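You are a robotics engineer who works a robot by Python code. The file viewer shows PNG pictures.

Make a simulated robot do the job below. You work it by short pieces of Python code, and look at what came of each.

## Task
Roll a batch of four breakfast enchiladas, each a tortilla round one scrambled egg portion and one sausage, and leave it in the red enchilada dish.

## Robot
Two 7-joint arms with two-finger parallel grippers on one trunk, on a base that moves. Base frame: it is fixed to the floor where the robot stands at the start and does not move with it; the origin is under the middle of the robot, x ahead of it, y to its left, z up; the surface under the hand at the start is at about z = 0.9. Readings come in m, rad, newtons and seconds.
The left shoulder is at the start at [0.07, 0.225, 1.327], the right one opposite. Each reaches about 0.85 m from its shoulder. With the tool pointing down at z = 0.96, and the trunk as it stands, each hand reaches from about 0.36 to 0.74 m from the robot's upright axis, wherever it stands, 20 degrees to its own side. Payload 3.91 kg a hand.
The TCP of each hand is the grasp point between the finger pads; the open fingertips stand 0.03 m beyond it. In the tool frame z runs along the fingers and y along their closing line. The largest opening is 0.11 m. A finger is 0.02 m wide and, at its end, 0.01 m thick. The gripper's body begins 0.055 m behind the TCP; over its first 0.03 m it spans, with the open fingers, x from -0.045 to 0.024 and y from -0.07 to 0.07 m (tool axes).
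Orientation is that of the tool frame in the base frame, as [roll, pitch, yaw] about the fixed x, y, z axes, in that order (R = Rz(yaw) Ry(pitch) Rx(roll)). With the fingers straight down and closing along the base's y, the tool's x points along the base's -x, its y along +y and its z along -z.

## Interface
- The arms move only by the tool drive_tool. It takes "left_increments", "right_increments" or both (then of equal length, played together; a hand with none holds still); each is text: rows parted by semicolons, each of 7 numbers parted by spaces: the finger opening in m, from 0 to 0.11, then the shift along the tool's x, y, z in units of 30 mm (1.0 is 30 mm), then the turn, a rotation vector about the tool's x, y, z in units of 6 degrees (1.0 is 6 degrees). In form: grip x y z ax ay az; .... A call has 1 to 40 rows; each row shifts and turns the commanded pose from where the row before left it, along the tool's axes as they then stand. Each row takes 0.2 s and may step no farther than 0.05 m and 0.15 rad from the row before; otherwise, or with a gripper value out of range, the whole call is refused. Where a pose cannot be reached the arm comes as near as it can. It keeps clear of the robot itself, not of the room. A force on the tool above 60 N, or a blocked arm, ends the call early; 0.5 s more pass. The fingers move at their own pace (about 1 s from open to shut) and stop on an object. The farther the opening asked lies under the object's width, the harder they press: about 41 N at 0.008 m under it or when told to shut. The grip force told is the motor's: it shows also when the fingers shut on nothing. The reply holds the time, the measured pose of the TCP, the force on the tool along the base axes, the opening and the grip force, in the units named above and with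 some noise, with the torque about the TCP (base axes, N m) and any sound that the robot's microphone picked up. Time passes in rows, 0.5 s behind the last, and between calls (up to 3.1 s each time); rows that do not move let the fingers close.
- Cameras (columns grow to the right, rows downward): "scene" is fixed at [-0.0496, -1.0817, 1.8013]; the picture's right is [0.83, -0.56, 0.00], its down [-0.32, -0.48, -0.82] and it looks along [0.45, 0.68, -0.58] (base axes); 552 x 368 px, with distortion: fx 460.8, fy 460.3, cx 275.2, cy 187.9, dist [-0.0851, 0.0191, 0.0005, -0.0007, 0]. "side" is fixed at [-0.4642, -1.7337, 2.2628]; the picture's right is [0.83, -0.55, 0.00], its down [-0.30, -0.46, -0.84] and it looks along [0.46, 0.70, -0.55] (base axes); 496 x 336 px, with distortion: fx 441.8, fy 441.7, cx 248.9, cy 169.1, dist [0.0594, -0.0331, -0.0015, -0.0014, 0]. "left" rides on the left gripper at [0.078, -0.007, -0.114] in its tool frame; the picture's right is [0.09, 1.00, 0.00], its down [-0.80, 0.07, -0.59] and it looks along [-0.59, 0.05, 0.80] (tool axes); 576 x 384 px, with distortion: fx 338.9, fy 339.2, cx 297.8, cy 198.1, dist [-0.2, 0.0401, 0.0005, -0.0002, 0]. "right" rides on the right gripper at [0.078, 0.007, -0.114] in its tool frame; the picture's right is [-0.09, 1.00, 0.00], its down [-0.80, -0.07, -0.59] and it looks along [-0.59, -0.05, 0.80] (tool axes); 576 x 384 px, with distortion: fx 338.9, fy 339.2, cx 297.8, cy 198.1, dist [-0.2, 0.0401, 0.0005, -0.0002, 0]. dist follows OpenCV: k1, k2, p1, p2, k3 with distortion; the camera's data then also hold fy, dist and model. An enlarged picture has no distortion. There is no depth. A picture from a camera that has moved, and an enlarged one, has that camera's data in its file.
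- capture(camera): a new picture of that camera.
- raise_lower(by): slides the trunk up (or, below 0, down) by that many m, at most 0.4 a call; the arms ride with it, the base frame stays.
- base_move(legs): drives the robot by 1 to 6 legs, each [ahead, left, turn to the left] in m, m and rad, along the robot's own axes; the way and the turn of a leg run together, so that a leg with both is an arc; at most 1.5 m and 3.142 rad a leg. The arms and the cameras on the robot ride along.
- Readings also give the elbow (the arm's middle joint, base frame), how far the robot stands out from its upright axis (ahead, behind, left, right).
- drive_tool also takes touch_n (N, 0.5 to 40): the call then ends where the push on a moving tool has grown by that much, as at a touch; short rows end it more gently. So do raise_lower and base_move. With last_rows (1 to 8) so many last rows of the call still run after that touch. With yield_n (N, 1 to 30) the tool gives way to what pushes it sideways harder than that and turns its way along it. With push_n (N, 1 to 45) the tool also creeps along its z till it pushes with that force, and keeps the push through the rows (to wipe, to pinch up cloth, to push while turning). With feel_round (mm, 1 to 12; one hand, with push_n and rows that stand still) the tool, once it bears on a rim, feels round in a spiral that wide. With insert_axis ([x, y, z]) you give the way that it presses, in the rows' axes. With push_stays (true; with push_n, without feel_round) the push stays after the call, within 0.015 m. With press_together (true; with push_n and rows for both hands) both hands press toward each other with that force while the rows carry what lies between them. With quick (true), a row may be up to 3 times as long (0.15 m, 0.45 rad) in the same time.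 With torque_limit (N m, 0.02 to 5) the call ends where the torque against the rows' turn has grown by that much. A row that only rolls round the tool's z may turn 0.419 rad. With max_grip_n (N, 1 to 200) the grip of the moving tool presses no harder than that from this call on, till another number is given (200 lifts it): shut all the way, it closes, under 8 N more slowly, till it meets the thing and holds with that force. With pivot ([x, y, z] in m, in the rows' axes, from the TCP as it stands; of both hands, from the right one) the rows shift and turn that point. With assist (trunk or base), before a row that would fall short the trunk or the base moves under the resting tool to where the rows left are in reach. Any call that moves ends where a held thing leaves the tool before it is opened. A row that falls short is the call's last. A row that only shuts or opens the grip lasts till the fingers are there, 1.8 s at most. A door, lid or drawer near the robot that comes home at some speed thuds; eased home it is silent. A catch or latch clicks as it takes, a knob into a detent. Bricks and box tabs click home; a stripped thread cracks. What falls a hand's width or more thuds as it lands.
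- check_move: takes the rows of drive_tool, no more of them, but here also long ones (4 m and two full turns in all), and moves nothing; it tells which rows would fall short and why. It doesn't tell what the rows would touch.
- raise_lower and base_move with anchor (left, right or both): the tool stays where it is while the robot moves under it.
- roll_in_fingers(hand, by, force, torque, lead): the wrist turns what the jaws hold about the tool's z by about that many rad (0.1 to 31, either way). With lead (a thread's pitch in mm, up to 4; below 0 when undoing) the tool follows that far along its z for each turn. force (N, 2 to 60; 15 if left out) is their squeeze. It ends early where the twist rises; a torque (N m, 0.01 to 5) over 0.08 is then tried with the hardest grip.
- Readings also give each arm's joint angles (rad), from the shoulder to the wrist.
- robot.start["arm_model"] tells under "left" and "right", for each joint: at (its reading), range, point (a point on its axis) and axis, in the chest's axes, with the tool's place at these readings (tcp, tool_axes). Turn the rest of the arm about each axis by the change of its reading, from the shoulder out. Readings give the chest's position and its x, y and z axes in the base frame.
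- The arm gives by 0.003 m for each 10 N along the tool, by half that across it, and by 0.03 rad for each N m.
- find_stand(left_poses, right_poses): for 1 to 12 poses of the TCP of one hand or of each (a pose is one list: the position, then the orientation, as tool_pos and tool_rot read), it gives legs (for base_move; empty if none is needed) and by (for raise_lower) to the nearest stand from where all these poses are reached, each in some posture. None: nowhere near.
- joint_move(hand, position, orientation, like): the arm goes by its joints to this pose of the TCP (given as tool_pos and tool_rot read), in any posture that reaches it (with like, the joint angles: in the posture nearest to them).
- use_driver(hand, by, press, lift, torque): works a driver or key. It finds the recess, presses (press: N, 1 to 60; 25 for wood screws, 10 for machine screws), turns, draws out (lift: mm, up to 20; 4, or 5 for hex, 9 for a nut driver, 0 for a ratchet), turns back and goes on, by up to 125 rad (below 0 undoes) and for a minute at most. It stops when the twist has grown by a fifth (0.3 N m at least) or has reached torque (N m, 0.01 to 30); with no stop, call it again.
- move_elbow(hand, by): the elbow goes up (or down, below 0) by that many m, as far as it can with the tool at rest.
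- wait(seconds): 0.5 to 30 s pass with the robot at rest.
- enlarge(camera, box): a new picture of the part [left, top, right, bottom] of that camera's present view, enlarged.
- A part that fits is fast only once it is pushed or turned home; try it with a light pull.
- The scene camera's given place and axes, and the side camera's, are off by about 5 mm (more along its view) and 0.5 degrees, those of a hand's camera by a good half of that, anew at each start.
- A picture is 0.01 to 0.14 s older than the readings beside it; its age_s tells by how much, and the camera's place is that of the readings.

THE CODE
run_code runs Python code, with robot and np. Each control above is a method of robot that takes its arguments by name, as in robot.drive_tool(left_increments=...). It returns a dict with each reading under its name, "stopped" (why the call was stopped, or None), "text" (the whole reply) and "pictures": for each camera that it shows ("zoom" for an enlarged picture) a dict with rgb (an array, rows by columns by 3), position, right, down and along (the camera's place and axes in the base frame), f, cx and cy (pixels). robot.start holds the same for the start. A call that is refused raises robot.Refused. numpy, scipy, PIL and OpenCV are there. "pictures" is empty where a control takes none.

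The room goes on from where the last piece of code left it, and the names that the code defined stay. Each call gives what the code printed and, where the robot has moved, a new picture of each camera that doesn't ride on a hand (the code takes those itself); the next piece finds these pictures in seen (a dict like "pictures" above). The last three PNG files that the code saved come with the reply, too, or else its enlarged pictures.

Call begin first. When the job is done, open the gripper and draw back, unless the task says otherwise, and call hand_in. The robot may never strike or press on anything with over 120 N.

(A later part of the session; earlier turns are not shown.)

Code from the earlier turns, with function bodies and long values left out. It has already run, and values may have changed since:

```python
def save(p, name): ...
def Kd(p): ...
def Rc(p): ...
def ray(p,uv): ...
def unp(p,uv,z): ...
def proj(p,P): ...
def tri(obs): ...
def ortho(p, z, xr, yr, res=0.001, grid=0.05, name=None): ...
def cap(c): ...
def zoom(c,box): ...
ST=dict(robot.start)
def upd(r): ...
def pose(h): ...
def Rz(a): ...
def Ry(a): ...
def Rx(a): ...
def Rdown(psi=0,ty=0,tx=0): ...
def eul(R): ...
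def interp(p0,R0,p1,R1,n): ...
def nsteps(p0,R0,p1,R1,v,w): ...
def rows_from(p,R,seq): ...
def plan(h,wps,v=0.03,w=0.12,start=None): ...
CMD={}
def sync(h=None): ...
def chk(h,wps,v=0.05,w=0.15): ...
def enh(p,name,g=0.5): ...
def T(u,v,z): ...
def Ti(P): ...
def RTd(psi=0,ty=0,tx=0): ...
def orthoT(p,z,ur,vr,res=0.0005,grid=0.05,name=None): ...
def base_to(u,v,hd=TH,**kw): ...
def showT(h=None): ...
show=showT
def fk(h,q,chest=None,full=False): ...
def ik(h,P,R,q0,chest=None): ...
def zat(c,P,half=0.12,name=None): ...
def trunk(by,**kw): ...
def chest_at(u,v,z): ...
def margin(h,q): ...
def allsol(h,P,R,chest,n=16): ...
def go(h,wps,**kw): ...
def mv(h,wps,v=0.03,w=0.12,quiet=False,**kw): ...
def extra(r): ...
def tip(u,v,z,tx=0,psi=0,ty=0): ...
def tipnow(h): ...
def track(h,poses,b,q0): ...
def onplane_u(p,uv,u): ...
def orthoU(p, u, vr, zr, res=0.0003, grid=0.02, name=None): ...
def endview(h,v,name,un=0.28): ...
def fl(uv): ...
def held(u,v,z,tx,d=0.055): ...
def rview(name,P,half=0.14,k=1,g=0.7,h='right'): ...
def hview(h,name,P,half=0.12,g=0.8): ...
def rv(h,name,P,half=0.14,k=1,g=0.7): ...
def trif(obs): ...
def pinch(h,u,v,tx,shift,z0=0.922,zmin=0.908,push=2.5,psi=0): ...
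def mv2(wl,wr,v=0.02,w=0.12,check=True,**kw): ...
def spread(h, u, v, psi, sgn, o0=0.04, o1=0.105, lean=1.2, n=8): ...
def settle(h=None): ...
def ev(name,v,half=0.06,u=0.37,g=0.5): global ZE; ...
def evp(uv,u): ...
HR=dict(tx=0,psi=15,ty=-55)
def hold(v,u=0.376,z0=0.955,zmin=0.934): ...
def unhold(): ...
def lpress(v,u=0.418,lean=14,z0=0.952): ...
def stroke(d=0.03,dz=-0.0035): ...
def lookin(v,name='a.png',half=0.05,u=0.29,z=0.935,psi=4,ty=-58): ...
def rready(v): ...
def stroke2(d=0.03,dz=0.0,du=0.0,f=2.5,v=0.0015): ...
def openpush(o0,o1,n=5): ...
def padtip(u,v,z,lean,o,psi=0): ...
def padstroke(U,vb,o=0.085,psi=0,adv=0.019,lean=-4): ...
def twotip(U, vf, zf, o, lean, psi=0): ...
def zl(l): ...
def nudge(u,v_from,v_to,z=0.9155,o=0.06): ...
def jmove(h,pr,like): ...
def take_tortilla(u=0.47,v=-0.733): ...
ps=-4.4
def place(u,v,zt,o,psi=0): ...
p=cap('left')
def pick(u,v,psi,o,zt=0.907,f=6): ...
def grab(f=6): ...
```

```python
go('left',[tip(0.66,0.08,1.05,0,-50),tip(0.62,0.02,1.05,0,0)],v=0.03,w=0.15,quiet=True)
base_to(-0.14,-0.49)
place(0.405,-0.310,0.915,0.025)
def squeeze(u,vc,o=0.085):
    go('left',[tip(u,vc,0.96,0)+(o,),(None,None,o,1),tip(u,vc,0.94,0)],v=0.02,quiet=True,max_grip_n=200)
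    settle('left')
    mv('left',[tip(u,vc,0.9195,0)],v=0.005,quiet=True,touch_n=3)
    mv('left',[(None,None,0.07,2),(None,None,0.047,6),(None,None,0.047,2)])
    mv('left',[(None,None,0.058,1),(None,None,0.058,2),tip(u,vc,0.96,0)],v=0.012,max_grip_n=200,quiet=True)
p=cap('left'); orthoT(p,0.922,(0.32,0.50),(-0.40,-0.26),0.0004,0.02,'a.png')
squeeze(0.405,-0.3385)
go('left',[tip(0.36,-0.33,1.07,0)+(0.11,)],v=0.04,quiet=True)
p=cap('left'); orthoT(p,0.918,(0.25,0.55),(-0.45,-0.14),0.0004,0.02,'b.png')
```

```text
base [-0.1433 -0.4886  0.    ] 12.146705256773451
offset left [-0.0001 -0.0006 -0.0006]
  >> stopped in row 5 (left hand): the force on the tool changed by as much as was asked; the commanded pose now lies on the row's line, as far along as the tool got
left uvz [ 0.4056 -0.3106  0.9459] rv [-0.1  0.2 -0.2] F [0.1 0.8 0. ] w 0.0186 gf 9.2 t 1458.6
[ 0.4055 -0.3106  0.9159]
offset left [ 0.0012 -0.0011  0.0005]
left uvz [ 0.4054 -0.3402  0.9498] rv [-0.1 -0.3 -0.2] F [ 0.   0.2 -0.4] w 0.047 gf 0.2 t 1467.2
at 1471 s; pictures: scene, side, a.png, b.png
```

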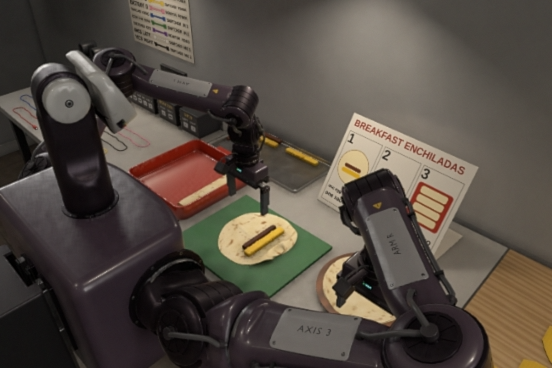

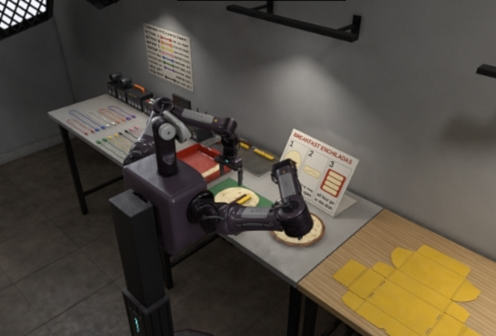

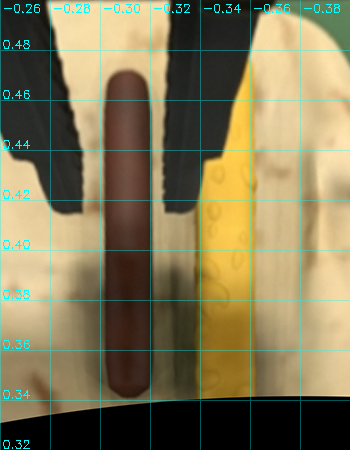

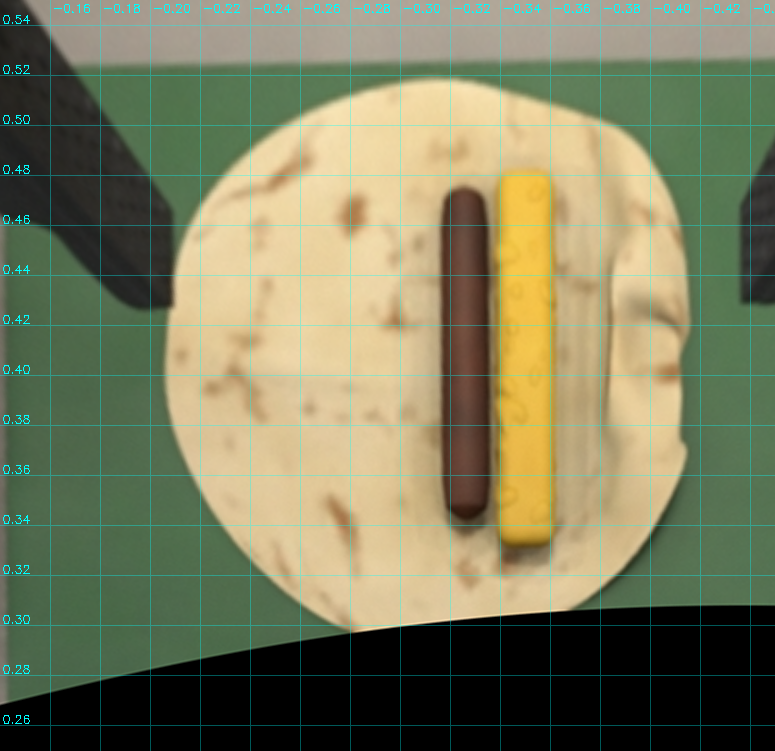

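```python
base_to(-0.17,-0.50)
go('right',[tip(0.32,-0.55,1.05,0,15,-40)+(0.0,),tip(0.285,-0.40,0.99,0,15,-55)],v=0.04,max_grip_n=200)
print(ST['right_joint angles'],ST['left_joint angles'])
chk('left',[tip(0.402,-0.403,0.95,-3),tip(0.402,-0.403,0.913,-3),tip(0.402,-0.38,0.95,10),tip(0.402,-0.34,0.94,40),tip(0.402,-0.21,0.95,3),tip(0.402,-0.21,0.913,3),tip(0.402,-0.30,1.0,-10),tip(0.402,-0.40,0.93,-20)])
ev('a.png',-0.37,0.07,u=0.39)
```

```text
base [-0.1658 -0.4993  0.    ] 11.974817918234205
right uvz [ 0.2629 -0.4059  1.0049] rv [ -7.1 -54.6 -14. ] F [-0.5 -0.2  0.4] w 0.0 gf 28.9 t 1476.0
[1.23, 0.099, -1.726, 1.866, -1.307, -1.339, 2.93] [2.035, 0.562, -2.047, 1.712, -1.304, 0.351, 2.674]
every row is in reach
at 1476 s; pictures: scene, side, a.png
```

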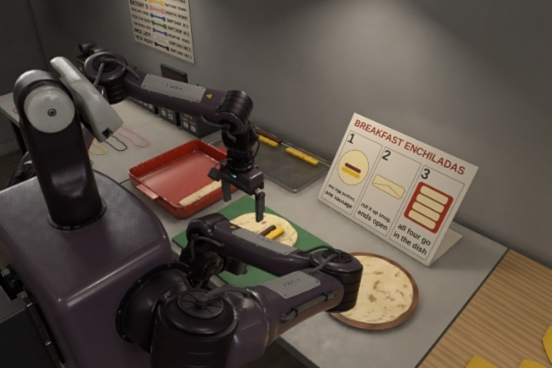

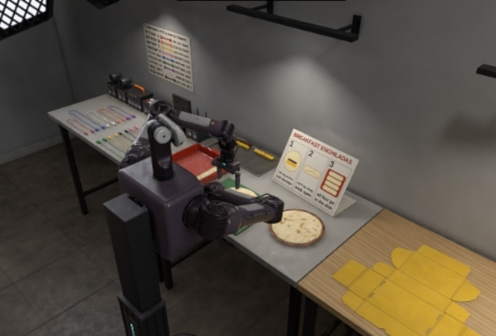

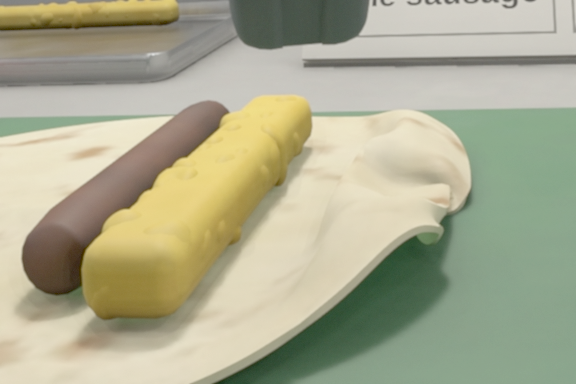

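```python
U=0.402
go('left',[tip(U,-0.404,0.98,-3)+(0.025,),(None,None,0.025,1),tip(U,-0.404,0.938,-3)],v=0.025,quiet=True,max_grip_n=200)
settle('left')
pinch('left',U,-0.404,-3,0.006,z0=0.928,push=3)
ev('a.png',-0.38,0.07,u=0.39)
hview('left','b.png',T(0.39,-0.39,0.92),0.07)
```

```text
offset left [-0.0006  0.0017  0.0008]
  >> stopped in row 7 (left hand): the force on the tool changed by as much as was asked; the commanded pose now lies on the row's line, as far along as the tool got
left uvz [ 0.4033 -0.4059  0.9476] rv [-2.8 -0.2 -0.1] F [-0.3 -0.   2.8] w 0.0246 gf 0.4 t 1483.6
left uvz [ 0.4015 -0.3991  0.948 ] rv [-3.  -0.2 -0.1] F [-0.1 -0.4  0. ] w 0.0025 gf 16.7 t 1486.2
tip [ 0.4016 -0.3975  0.918 ]
at 1486 s; pictures: scene, side, a.png, b.png
```

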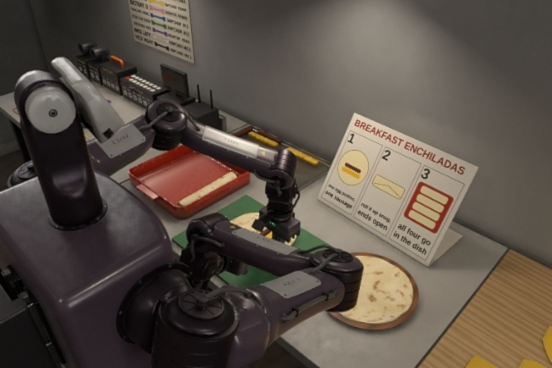

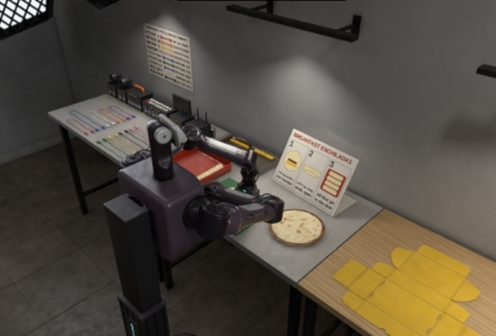

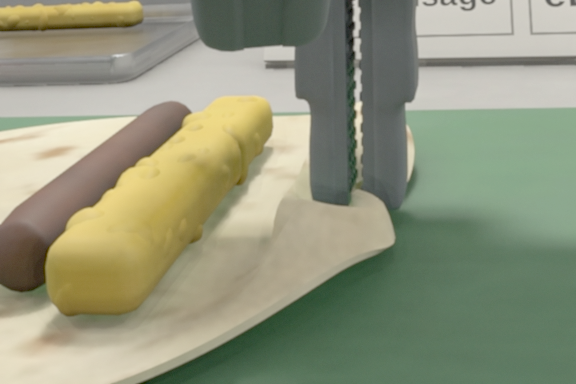

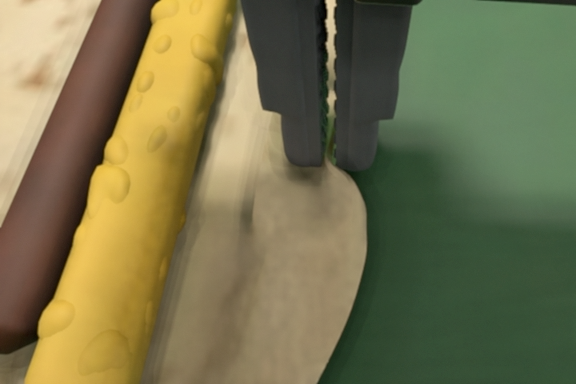

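```python
go('left',[tip(U,-0.395,0.93,0),tip(U,-0.383,0.947,10)],v=0.006)
ev('a.png',-0.37,0.07,u=0.39)
hview('left','b.png',T(0.39,-0.38,0.93),0.07)
```

```text
left uvz [ 0.4015 -0.3784  0.9774] rv [10.1 -0.2  0.1] F [ 0.1 -0.3 -0.1] w 0.0025 gf 16.2 t 1488.1
at 1489 s; pictures: scene, side, a.png, b.png
```

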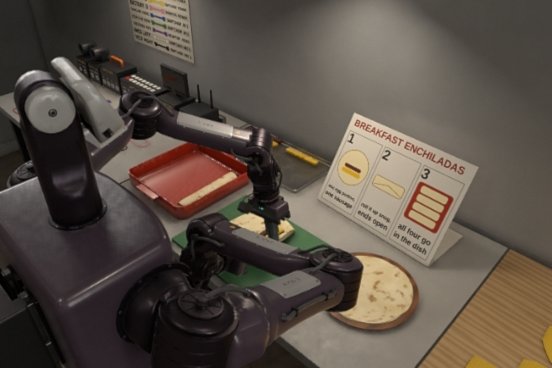

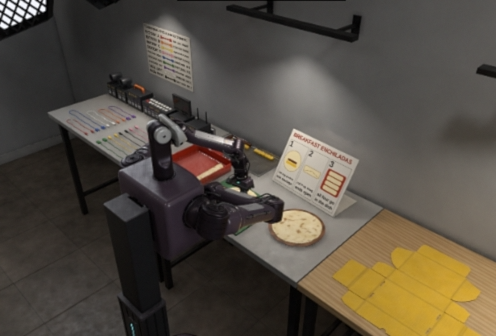

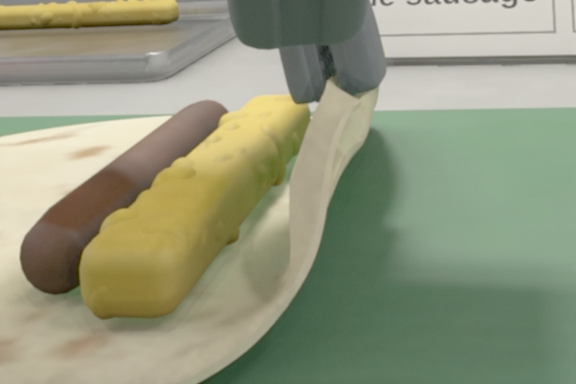

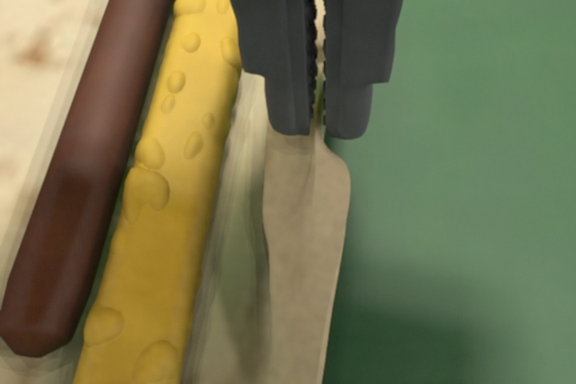

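```python
go('left',[tip(U,-0.362,0.955,25),tip(U,-0.345,0.951,38),tip(U,-0.333,0.9465,42)],v=0.006)
lookin(-0.345,'a.png',0.06,u=0.262)
hview('left','b.png',T(0.39,-0.345,0.93),0.09)
```

```text
left uvz [ 0.402  -0.3128  0.9675] rv [42.  -0.1 -0. ] F [-0.6  0.4 -0.2] w 0.0023 gf 16.2 t 1491.7
cam [ 0.099 -0.354  0.944]
at 1493 s; pictures: scene, side, a.png, b.png
```

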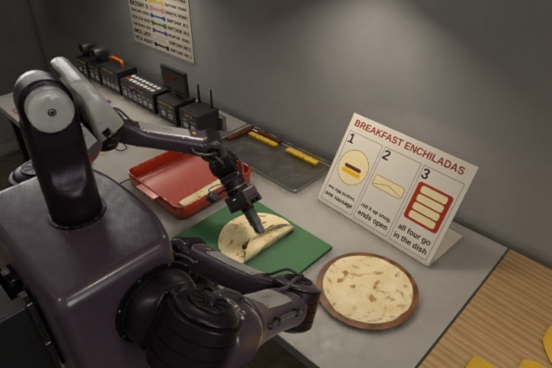

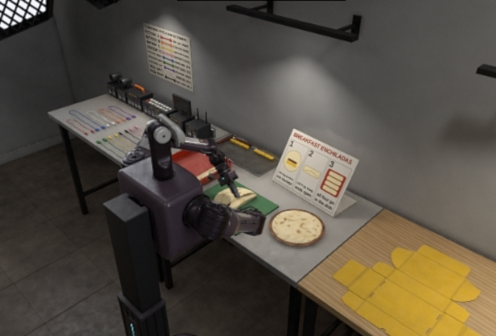

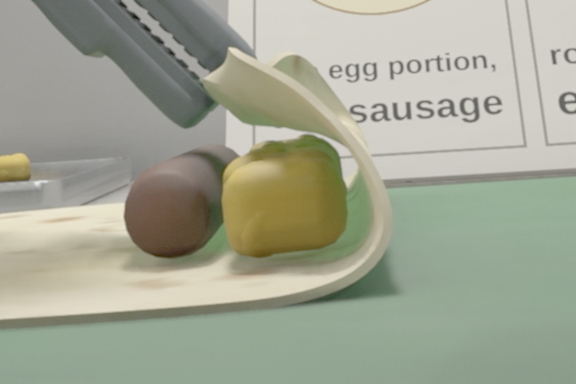

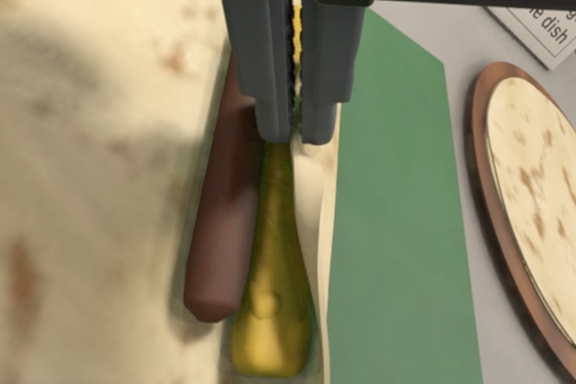

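```python
go('left',[tip(U,-0.325,0.944,42),tip(U,-0.317,0.9415,42)],v=0.004)
ev('a.png',-0.345,0.06,g=0.45)
zat('scene',T(0.40,-0.34,0.93),0.13,'b.png')
```

```text
left uvz [ 0.4025 -0.2973  0.963 ] rv [42.  -0.1 -0. ] F [-0.6 -0.8  0.7] w 0.0023 gf 16.0 t 1495.0
at 1495 s; pictures: scene, side, a.png, b.png
```

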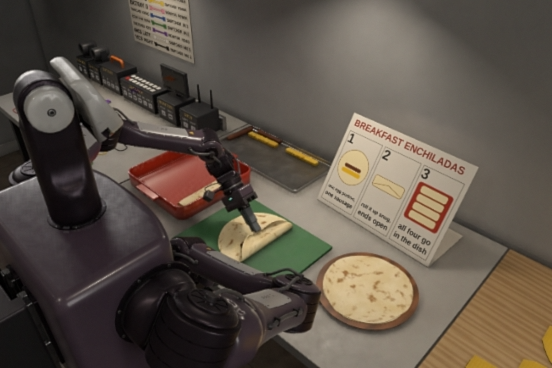

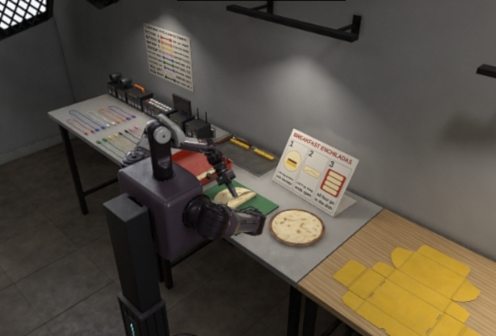

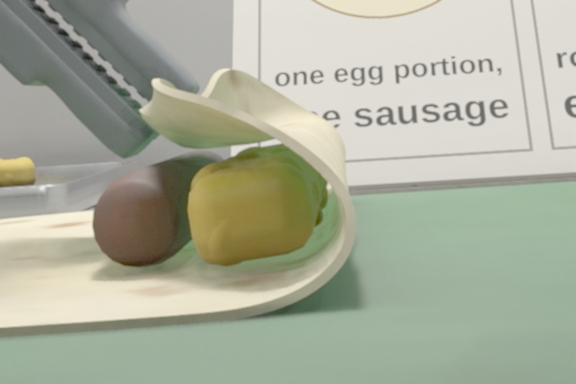

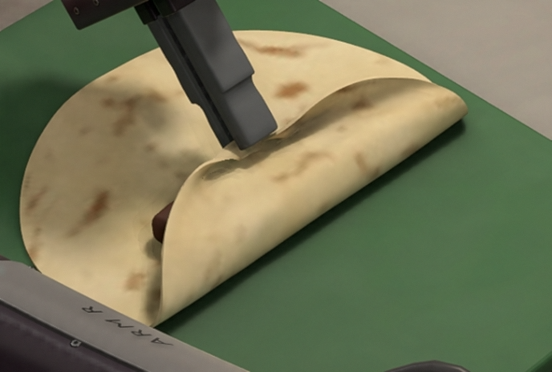

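```python
print('saus',evp((136,222),0.345),'egg',evp((250,215),0.335))
rready(-0.345)
hold(-0.344,u=0.366,z0=0.958)
mv('left',[(None,None,0.01,1),(None,None,0.01,1),tip(U,-0.303,0.955,42),tip(U,-0.28,0.98,30)],v=0.012,max_grip_n=200,quiet=True)
go('left',[tip(0.39,-0.235,0.995,3)+(0.027,)],v=0.03)
show('right')
ev('a.png',-0.32,0.08,u=0.38)
p=cap('left')
orthoT(p,0.914,(0.30,0.53),(-0.40,-0.17),0.0003,0.02,'b.png')
```

```text
saus [ 0.345  -0.316   0.9233] egg [ 0.335  -0.339   0.9241]
offset right [0.0004 0.0001 0.0002]
  >> stopped in row 8 (right hand): the force on the tool changed by as much as was asked; the commanded pose now lies on the row's line, as far along as the tool got
right uvz [ 0.3428 -0.3501  0.9626] rv [ -7.  -54.5 -14. ] F [-0.7 -0.1  2.2] w 0.0 gf 21.6 t 1501.8
hold tip [ 0.3665 -0.3438  0.9453]
left uvz [ 0.3913 -0.2347  1.024 ] rv [ 3.  -0.  -0.1] F [-0.3  0.3  0.3] w 0.0272 gf 0.0 t 1506.6
right uvz [ 0.3424 -0.3493  0.9617] rv [ -6.9 -54.6 -14. ] F [0.1 0.1 1.1] w 0.0 gf 21.0 t 1506.6
at 1507 s; pictures: scene, side, a.png, b.png
```

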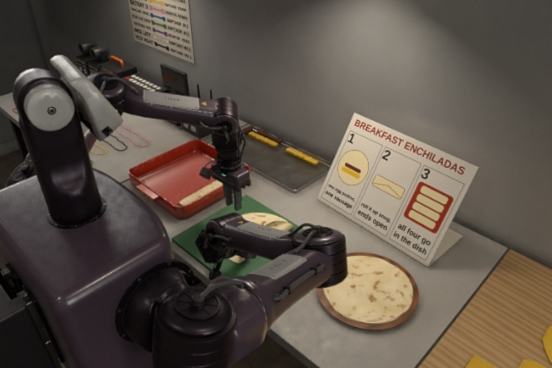

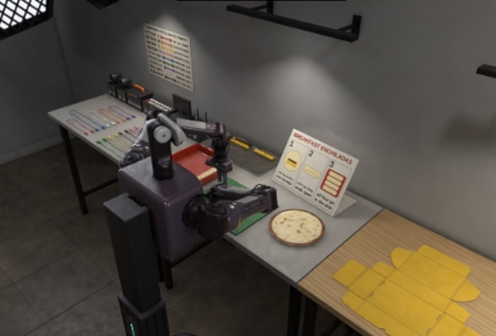

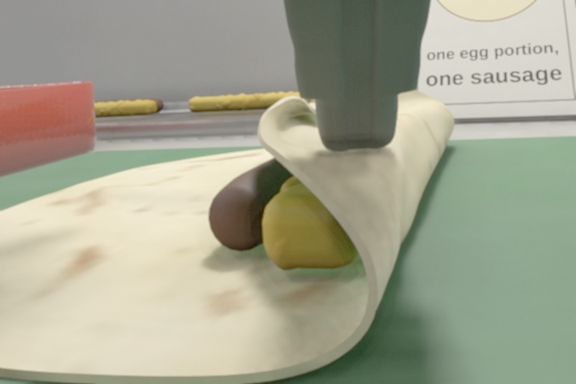

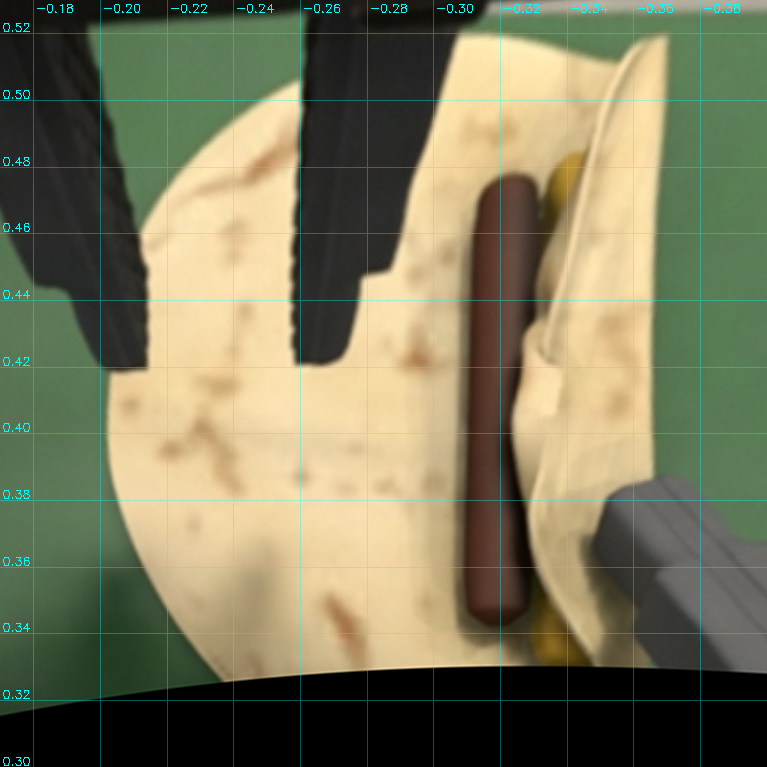

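```python
P,R=CMD['right']
mv('right',[(P+np.array([0,0,-0.0008]),R),(None,None,0.0,2)],v=0.002)
U=0.404
go('left',[tip(U,-0.212,0.935,3)],v=0.02,quiet=True)
settle('left')
pinch('left',U,-0.212,3,-0.007,z0=0.924,push=3)
hview('left','a.png',T(0.40,-0.23,0.92),0.07)
ev('b.png',-0.29,0.1,u=0.38)
```

```text
right uvz [ 0.3421 -0.3497  0.9613] rv [ -7.  -54.7 -14.1] F [0.7 0.5 3.4] w 0.0 gf 21.5 t 1507.3
offset left [ 0.0002 -0.0018  0.0016]
  >> stopped in row 7 (left hand): the force on the tool changed by as much as was asked; the commanded pose now lies on the row's line, as far along as the tool got
left uvz [ 0.4043 -0.2112  0.9434] rv [ 2.8 -0.  -0.1] F [-1.   0.5  5.1] w 0.0272 gf 0.5 t 1513.4
left uvz [ 0.4051 -0.2167  0.9433] rv [ 2.8 -0.2 -0.1] F [-1.1  1.8  3.7] w 0.0036 gf 17.8 t 1516.3
tip [ 0.4052 -0.2181  0.9133]
at 1516 s; pictures: scene, side, a.png, b.png
```

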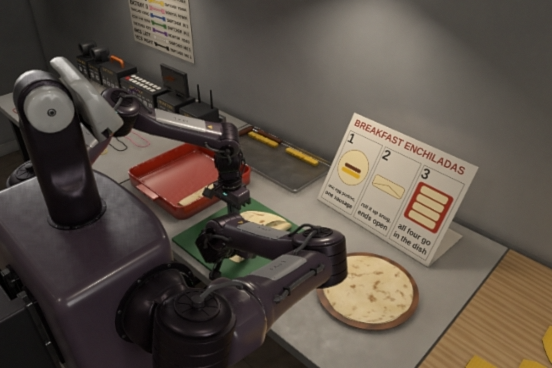

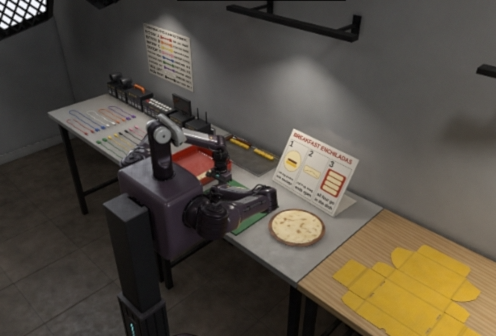

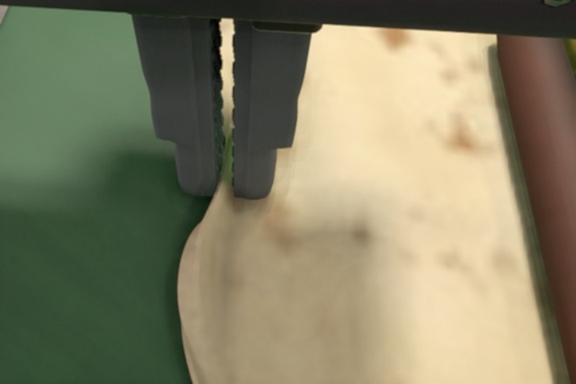

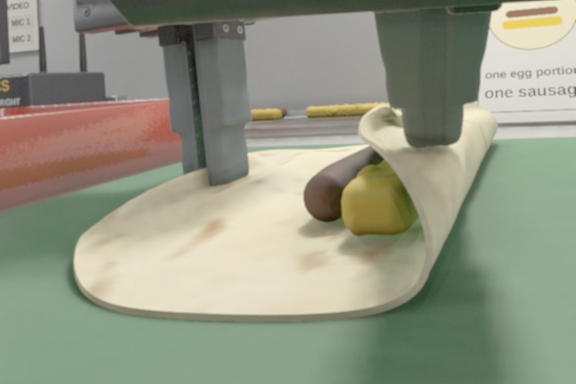

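```python
go('left',[tip(U,-0.22,0.922,3),tip(U,-0.232,0.95,0),tip(U,-0.255,0.972,-6),tip(U,-0.29,0.982,-14),tip(U,-0.32,0.978,-20),tip(U,-0.334,0.968,-22)],v=0.012)
ev('a.png',-0.315,0.08,u=0.38)
settle('left')
mv('left',[tip(U,-0.335,0.955,-22)],v=0.005,quiet=True)
mv('left',[tip(U,-0.335,0.936,-22)],v=0.002,touch_n=2)
print(tipnow('left'))
ev('b.png',-0.315,0.08,u=0.38)
hview('left','c.png',T(0.39,-0.32,0.94),0.10)
```

```text
left uvz [ 0.405  -0.3435  0.9938] rv [-21.9  -0.1   0. ] F [-0.1 -0.2  0. ] w 0.003 gf 16.9 t 1520.5
offset left [ 0.001   0.0017 -0.0019]
  >> stopped in row 10 (left hand): the force on the tool changed by as much as was asked; the commanded pose now lies on the row's line, as far along as the tool got
left uvz [ 0.4029 -0.3476  0.968 ] rv [-21.9   0.    0.1] F [-1.3 -0.1  1.5] w 0.003 gf 17.3 t 1524.7
[ 0.4029 -0.3364  0.9402]
at 1525 s; pictures: scene, side, a.png, b.png, c.png
```

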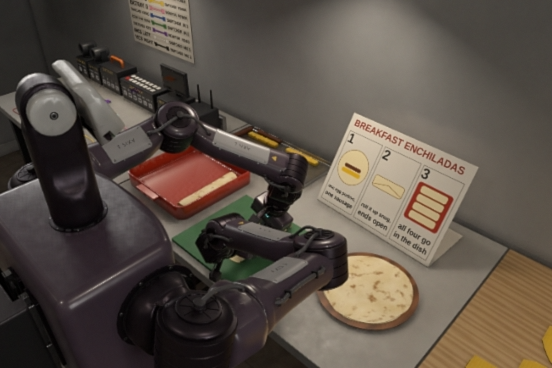

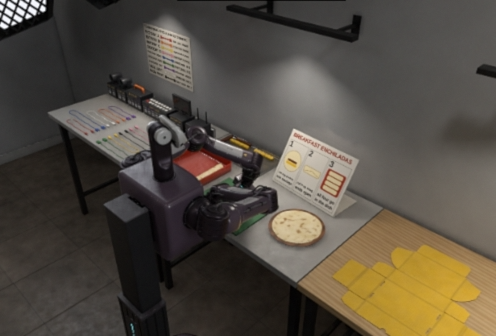

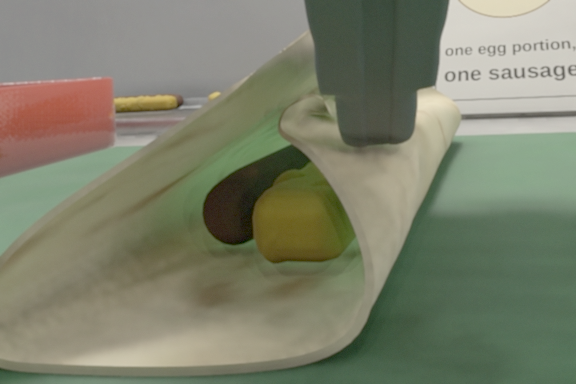

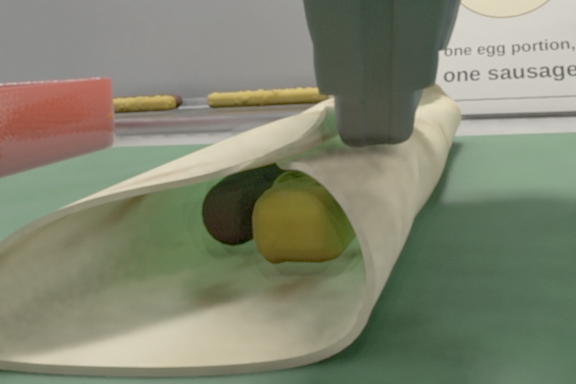

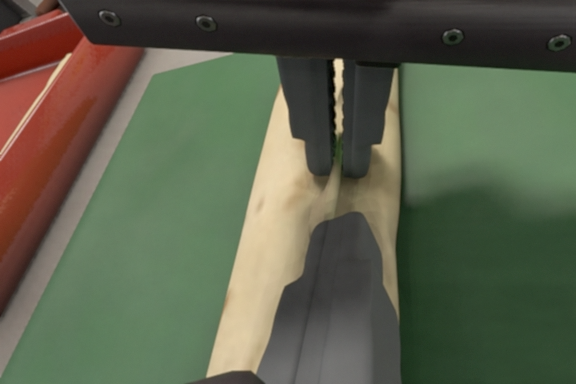

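```python
P,R=CMD['left']
mv('left',[(P+np.array([0,0,-0.0007]),R),(None,None,0.0,2)],v=0.002)
HW=dict(tx=0,psi=15,ty=-51)
go('right',[tip(0.365,-0.345,0.95,**HR),tip(0.362,-0.378,0.952,**HW),tip(0.368,-0.380,0.935,**HW)],v=0.008,quiet=True)
settle('right')
mv('right',[tip(0.37,-0.378,0.926,**HW)],v=0.004,touch_n=3)
ev('a.png',-0.335,0.07,u=0.37,g=0.45)
p=cap('left'); orthoT(p,0.926,(0.32,0.46),(-0.41,-0.27),0.0003,0.01,'b.png')
```

```text
left uvz [ 0.403  -0.3475  0.9679] rv [-21.9  -0.1   0. ] F [ 0.2 -1.3  2.5] w 0.003 gf 16.5 t 1525.5
offset right [-0.0004 -0.0006  0.0005]
right uvz [ 0.3479 -0.3836  0.9473] rv [ -6.6 -50.8 -14.2] F [-0.6  0.   0. ] w 0.0 gf 21.6 t 1530.1
at 1530 s; pictures: scene, side, a.png, b.png
```

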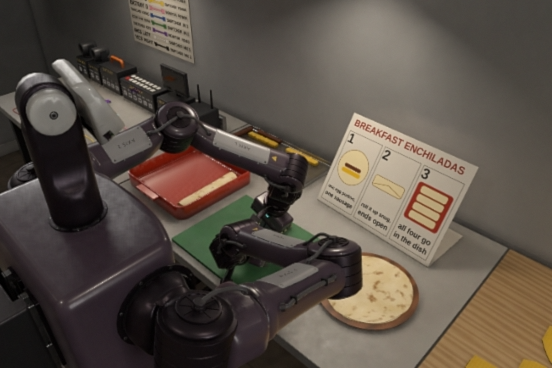

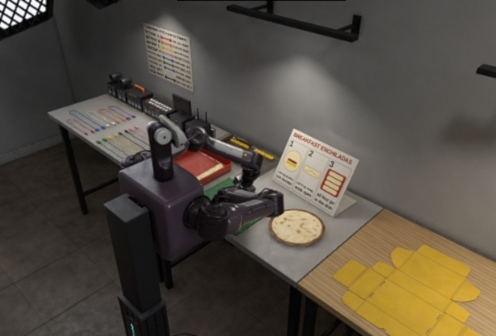

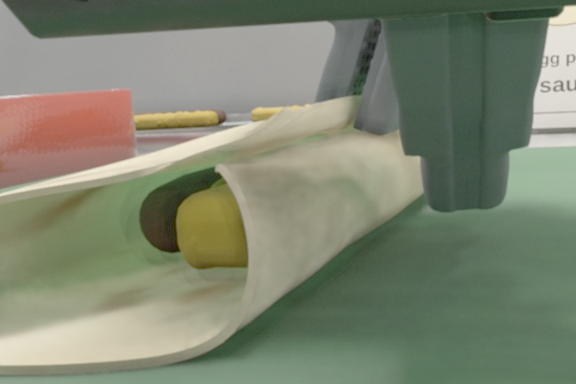

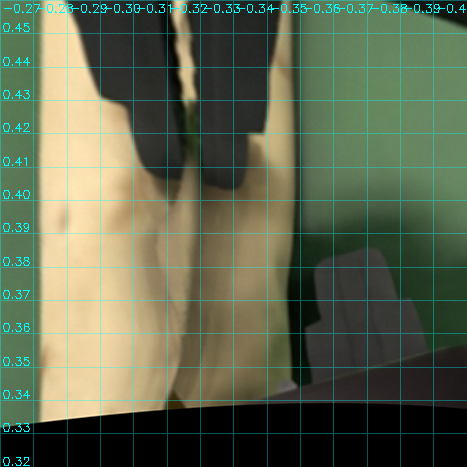

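```python
mv('right',[tip(0.37,-0.369,0.926,**HW)],v=0.003,quiet=True)
go('left',[tip(U,-0.338,0.947,-22),tip(U,-0.36,0.947,-22)],v=0.004)
ev('a.png',-0.335,0.07,u=0.37,g=0.45)
go('left',[tip(U,-0.379,0.94,-22)],v=0.004)
ev('b.png',-0.335,0.07,u=0.37,g=0.45)
p=cap('left'); orthoT(p,0.926,(0.32,0.50),(-0.41,-0.27),0.0003,0.01,'c.png')
```

```text
left uvz [ 0.4032 -0.3715  0.9735] rv [-21.9  -0.1   0. ] F [-0.5 -0.1  0. ] w 0.003 gf 17.4 t 1533.2
left uvz [ 0.4038 -0.3908  0.9679] rv [-22.  -0.   0.] F [-0.1  0.8 -0.3] w 0.0033 gf 17.2 t 1534.7
at 1535 s; pictures: scene, side, a.png, b.png, c.png
```

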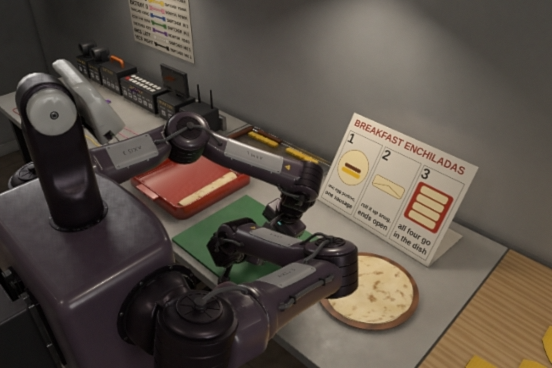

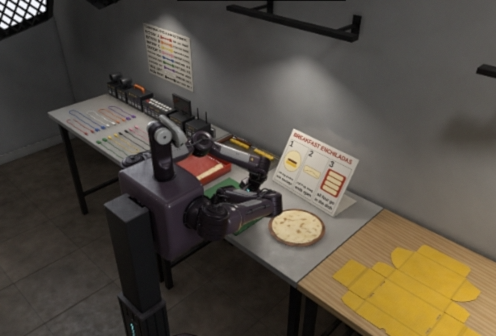

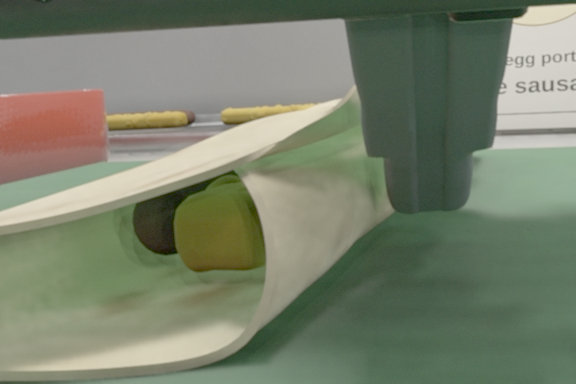

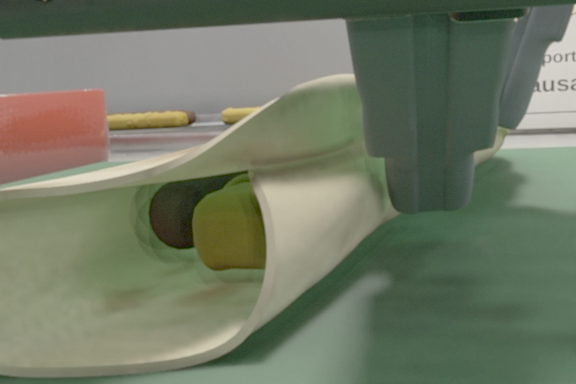

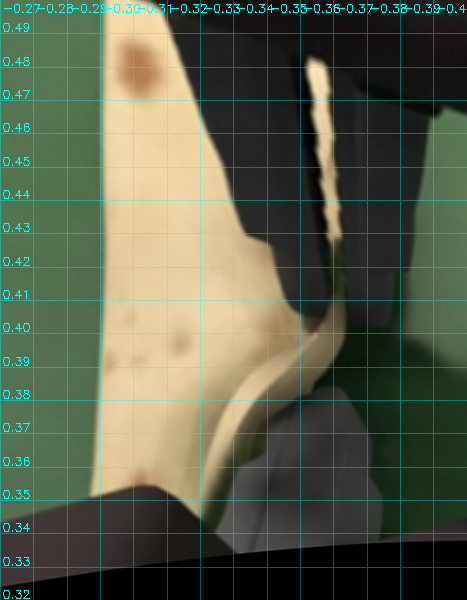

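```python
go('right',[tip(0.355,-0.378,0.927,**HW),tip(0.32,-0.392,0.94,**HW),tip(0.275,-0.39,0.96,**HR)],v=0.008,quiet=True)
lookin(-0.34,'a.png',0.06,u=0.262)
zat('scene',T(0.40,-0.34,0.93),0.14,'b.png')
p=cap('left'); orthoT(p,0.926,(0.32,0.50),(-0.41,-0.27),0.0003,0.01,'c.png')
```

```text
cam [ 0.098 -0.348  0.947]
at 1540 s; pictures: scene, side, a.png, b.png, c.png
```

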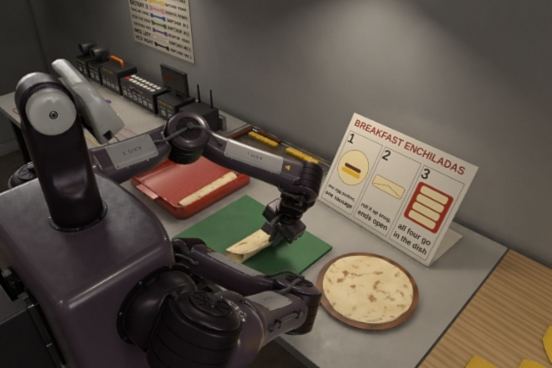

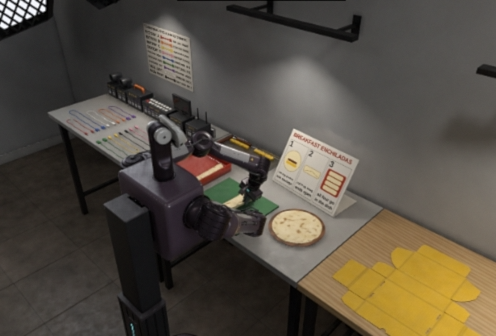

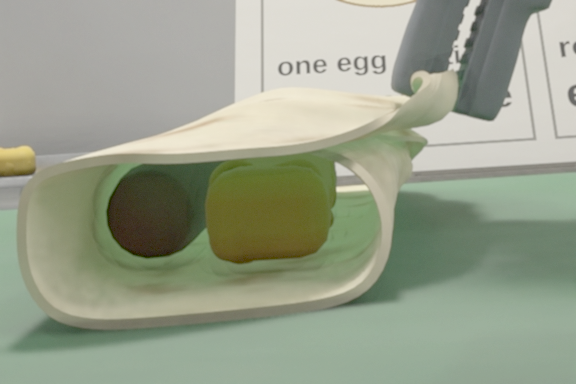

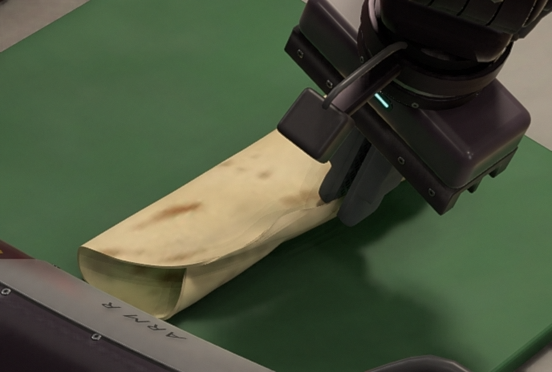

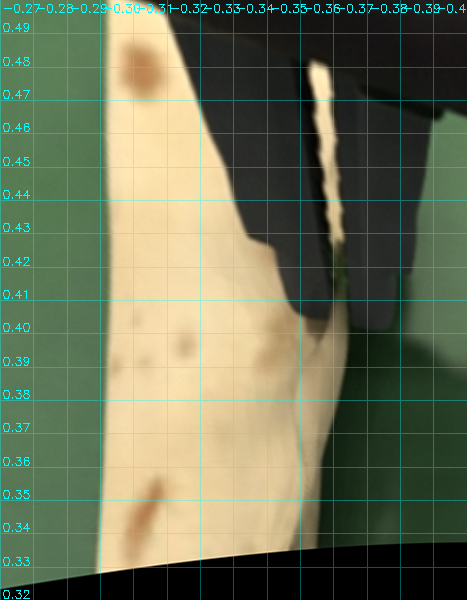

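```python
go('right',[tip(0.262,-0.37,0.96,0,10,-58),tip(0.275,-0.43,0.945,0,30,-58),tip(0.28,-0.43,0.932,0,30,-58)],v=0.02,quiet=True)
ZE=hview('right','a.png',T(0.39,-0.365,0.932),0.075,0.5); print(Ti(ZE['position']))
zat('scene',T(0.38,-0.36,0.93),0.07,'b.png')
```

```text
[ 0.13551488 -0.50572646  0.944     ]
at 1541 s; pictures: scene, side, a.png, b.png
```

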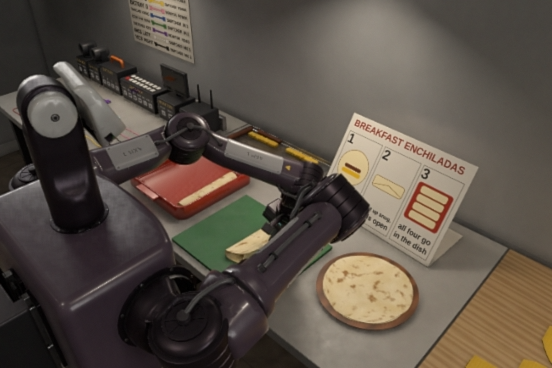

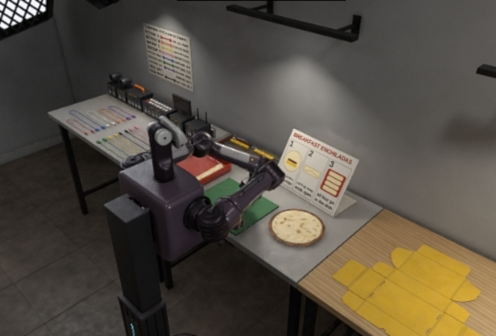

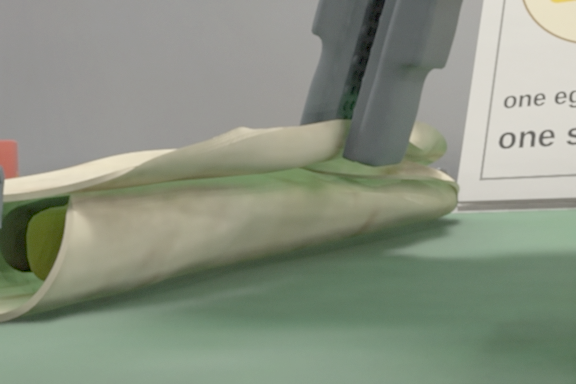

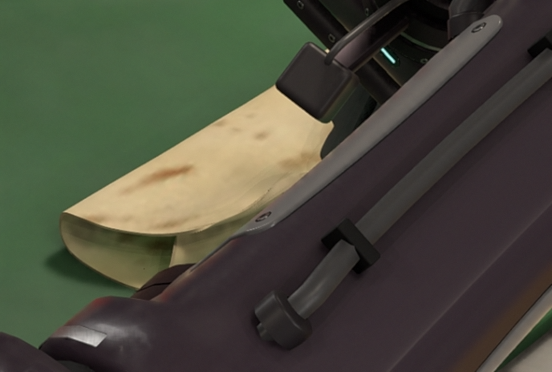

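```python
go('right',[tip(0.275,-0.42,0.96,0,20,-55)+(0.0,),(None,None,0.0,1),tip(0.32,-0.392,0.935,**HW),tip(0.345,-0.386,0.927,**HW)],v=0.015,quiet=True,max_grip_n=200)
go('left',[tip(U,-0.374,0.952,-22)],v=0.005,quiet=True)
settle('right')
mv('right',[tip(0.37,-0.382,0.926,**HW)],v=0.005,quiet=True)
ev('a.png',-0.335,0.07,u=0.37,g=0.45)
mv('right',[tip(0.37,-0.367,0.927,**HW)],v=0.002)
ev('b.png',-0.335,0.07,u=0.37,g=0.45)
p=cap('left'); orthoT(p,0.926,(0.32,0.50),(-0.41,-0.27),0.0003,0.01,'c.png')
```

```text
offset right [ 0.001 -0.002  0.002]
right uvz [ 0.3456 -0.3715  0.9454] rv [ -6.5 -50.4 -14.3] F [ 0.4 -0.9 -0.6] w 0.0 gf 28.1 t 1548.8
at 1549 s; pictures: scene, side, a.png, b.png, c.png
```

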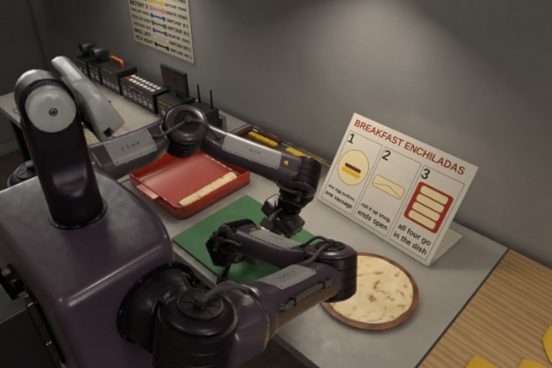

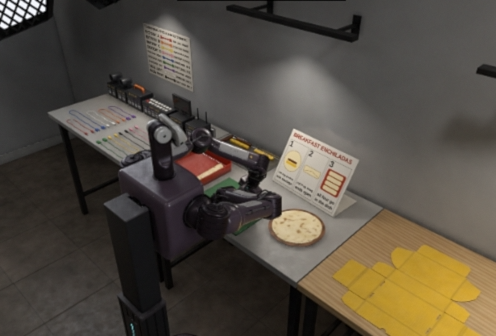

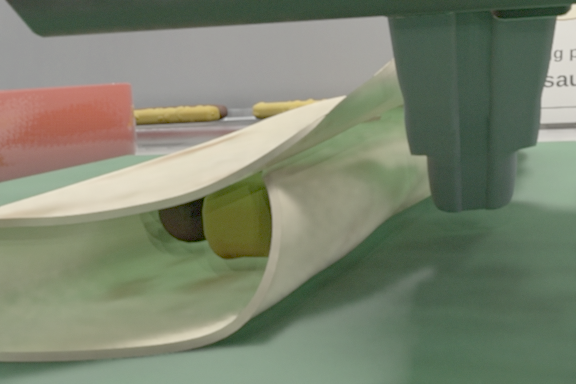

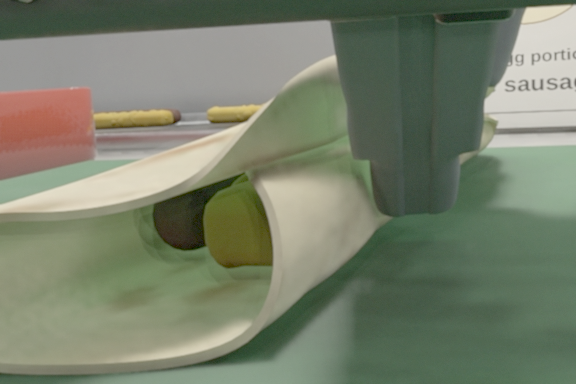

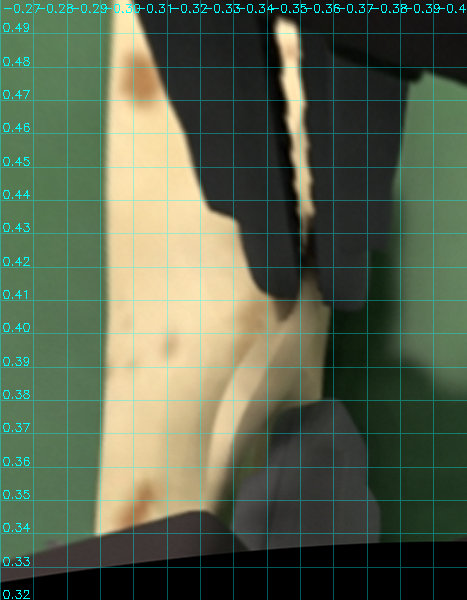

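```python
mv2([tip(U,-0.379,0.94,-22),tip(U,-0.376,0.929,-22),tip(U,-0.369,0.9215,-22)],[tip(0.366,-0.367,0.926,**HW),tip(0.348,-0.367,0.925,**HW),tip(0.33,-0.368,0.925,**HW)],v=0.003)
go('right',[tip(0.31,-0.385,0.93,**HW),tip(0.275,-0.385,0.96,**HR)],v=0.008,quiet=True)
lookin(-0.335,'a.png',0.06,u=0.262)
zat('scene',T(0.40,-0.34,0.93),0.14,'b.png')
p=cap('left'); orthoT(p,0.926,(0.32,0.50),(-0.41,-0.27),0.0003,0.01,'c.png')
```

```text
left uvz [ 0.404  -0.3824  0.9501] rv [-22.   -0.1   0. ] F [ 0.6 -1.1  2.8] w 0.0032 gf 17.2 t 1553.1
right uvz [ 0.3065 -0.3722  0.9424] rv [ -6.5 -50.5 -14.3] F [ 0.7  0.5 -0.1] w 0.0 gf 28.2 t 1553.1
cam [ 0.099 -0.343  0.941]
at 1557 s; pictures: scene, side, a.png, b.png, c.png
```

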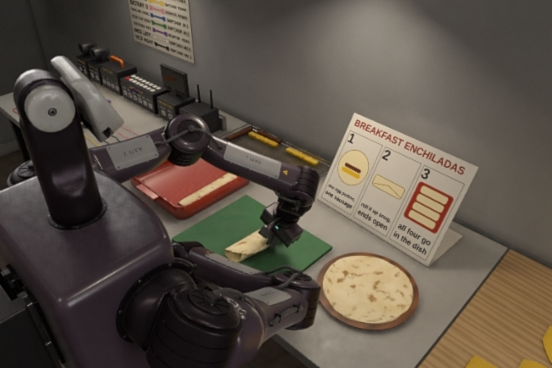

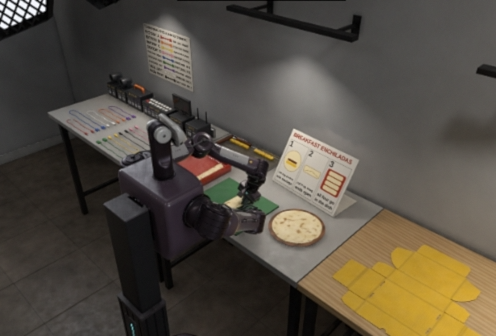

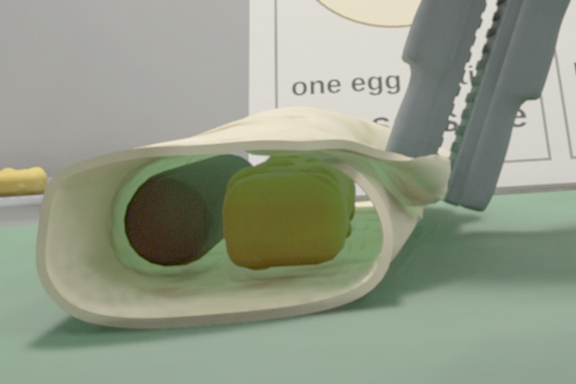

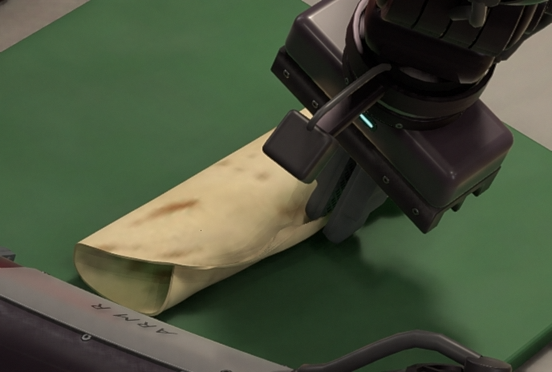

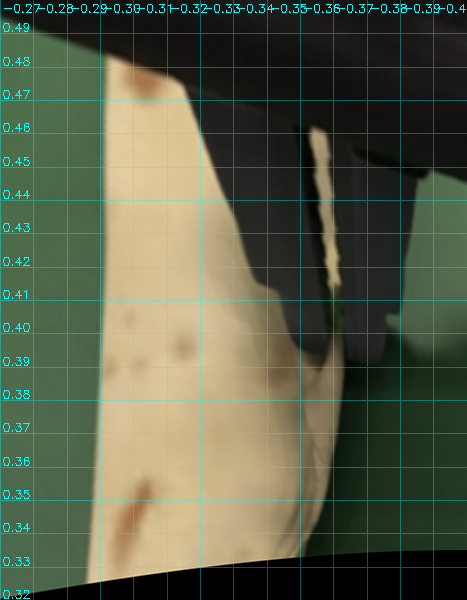

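```python
go('left',[tip(U,-0.372,0.94,-22),tip(U,-0.355,0.965,-20),tip(U,-0.32,0.985,-14),tip(U,-0.28,0.985,-5),tip(U,-0.245,0.965,5),tip(U,-0.222,0.935,15),tip(U,-0.214,0.921,20)],v=0.012)
mv('left',[(None,None,0.012,1),(None,None,0.012,1),tip(U,-0.204,0.945,20),tip(0.36,-0.32,1.06,0)+(0.11,)],v=0.02,max_grip_n=200,quiet=True)
ev('a.png',-0.345,0.06,g=0.45)
zat('scene',T(0.40,-0.33,0.93),0.14,'b.png')
p=cap('left'); orthoT(p,0.92,(0.27,0.54),(-0.43,-0.17),0.0004,0.02,'c.png')
```

```text
left uvz [ 0.4045 -0.2038  0.9491] rv [20.  -0.2  0.1] F [0.5 0.6 0. ] w 0.0034 gf 17.0 t 1562.7
at 1566 s; pictures: scene, side, a.png, b.png, c.png
```

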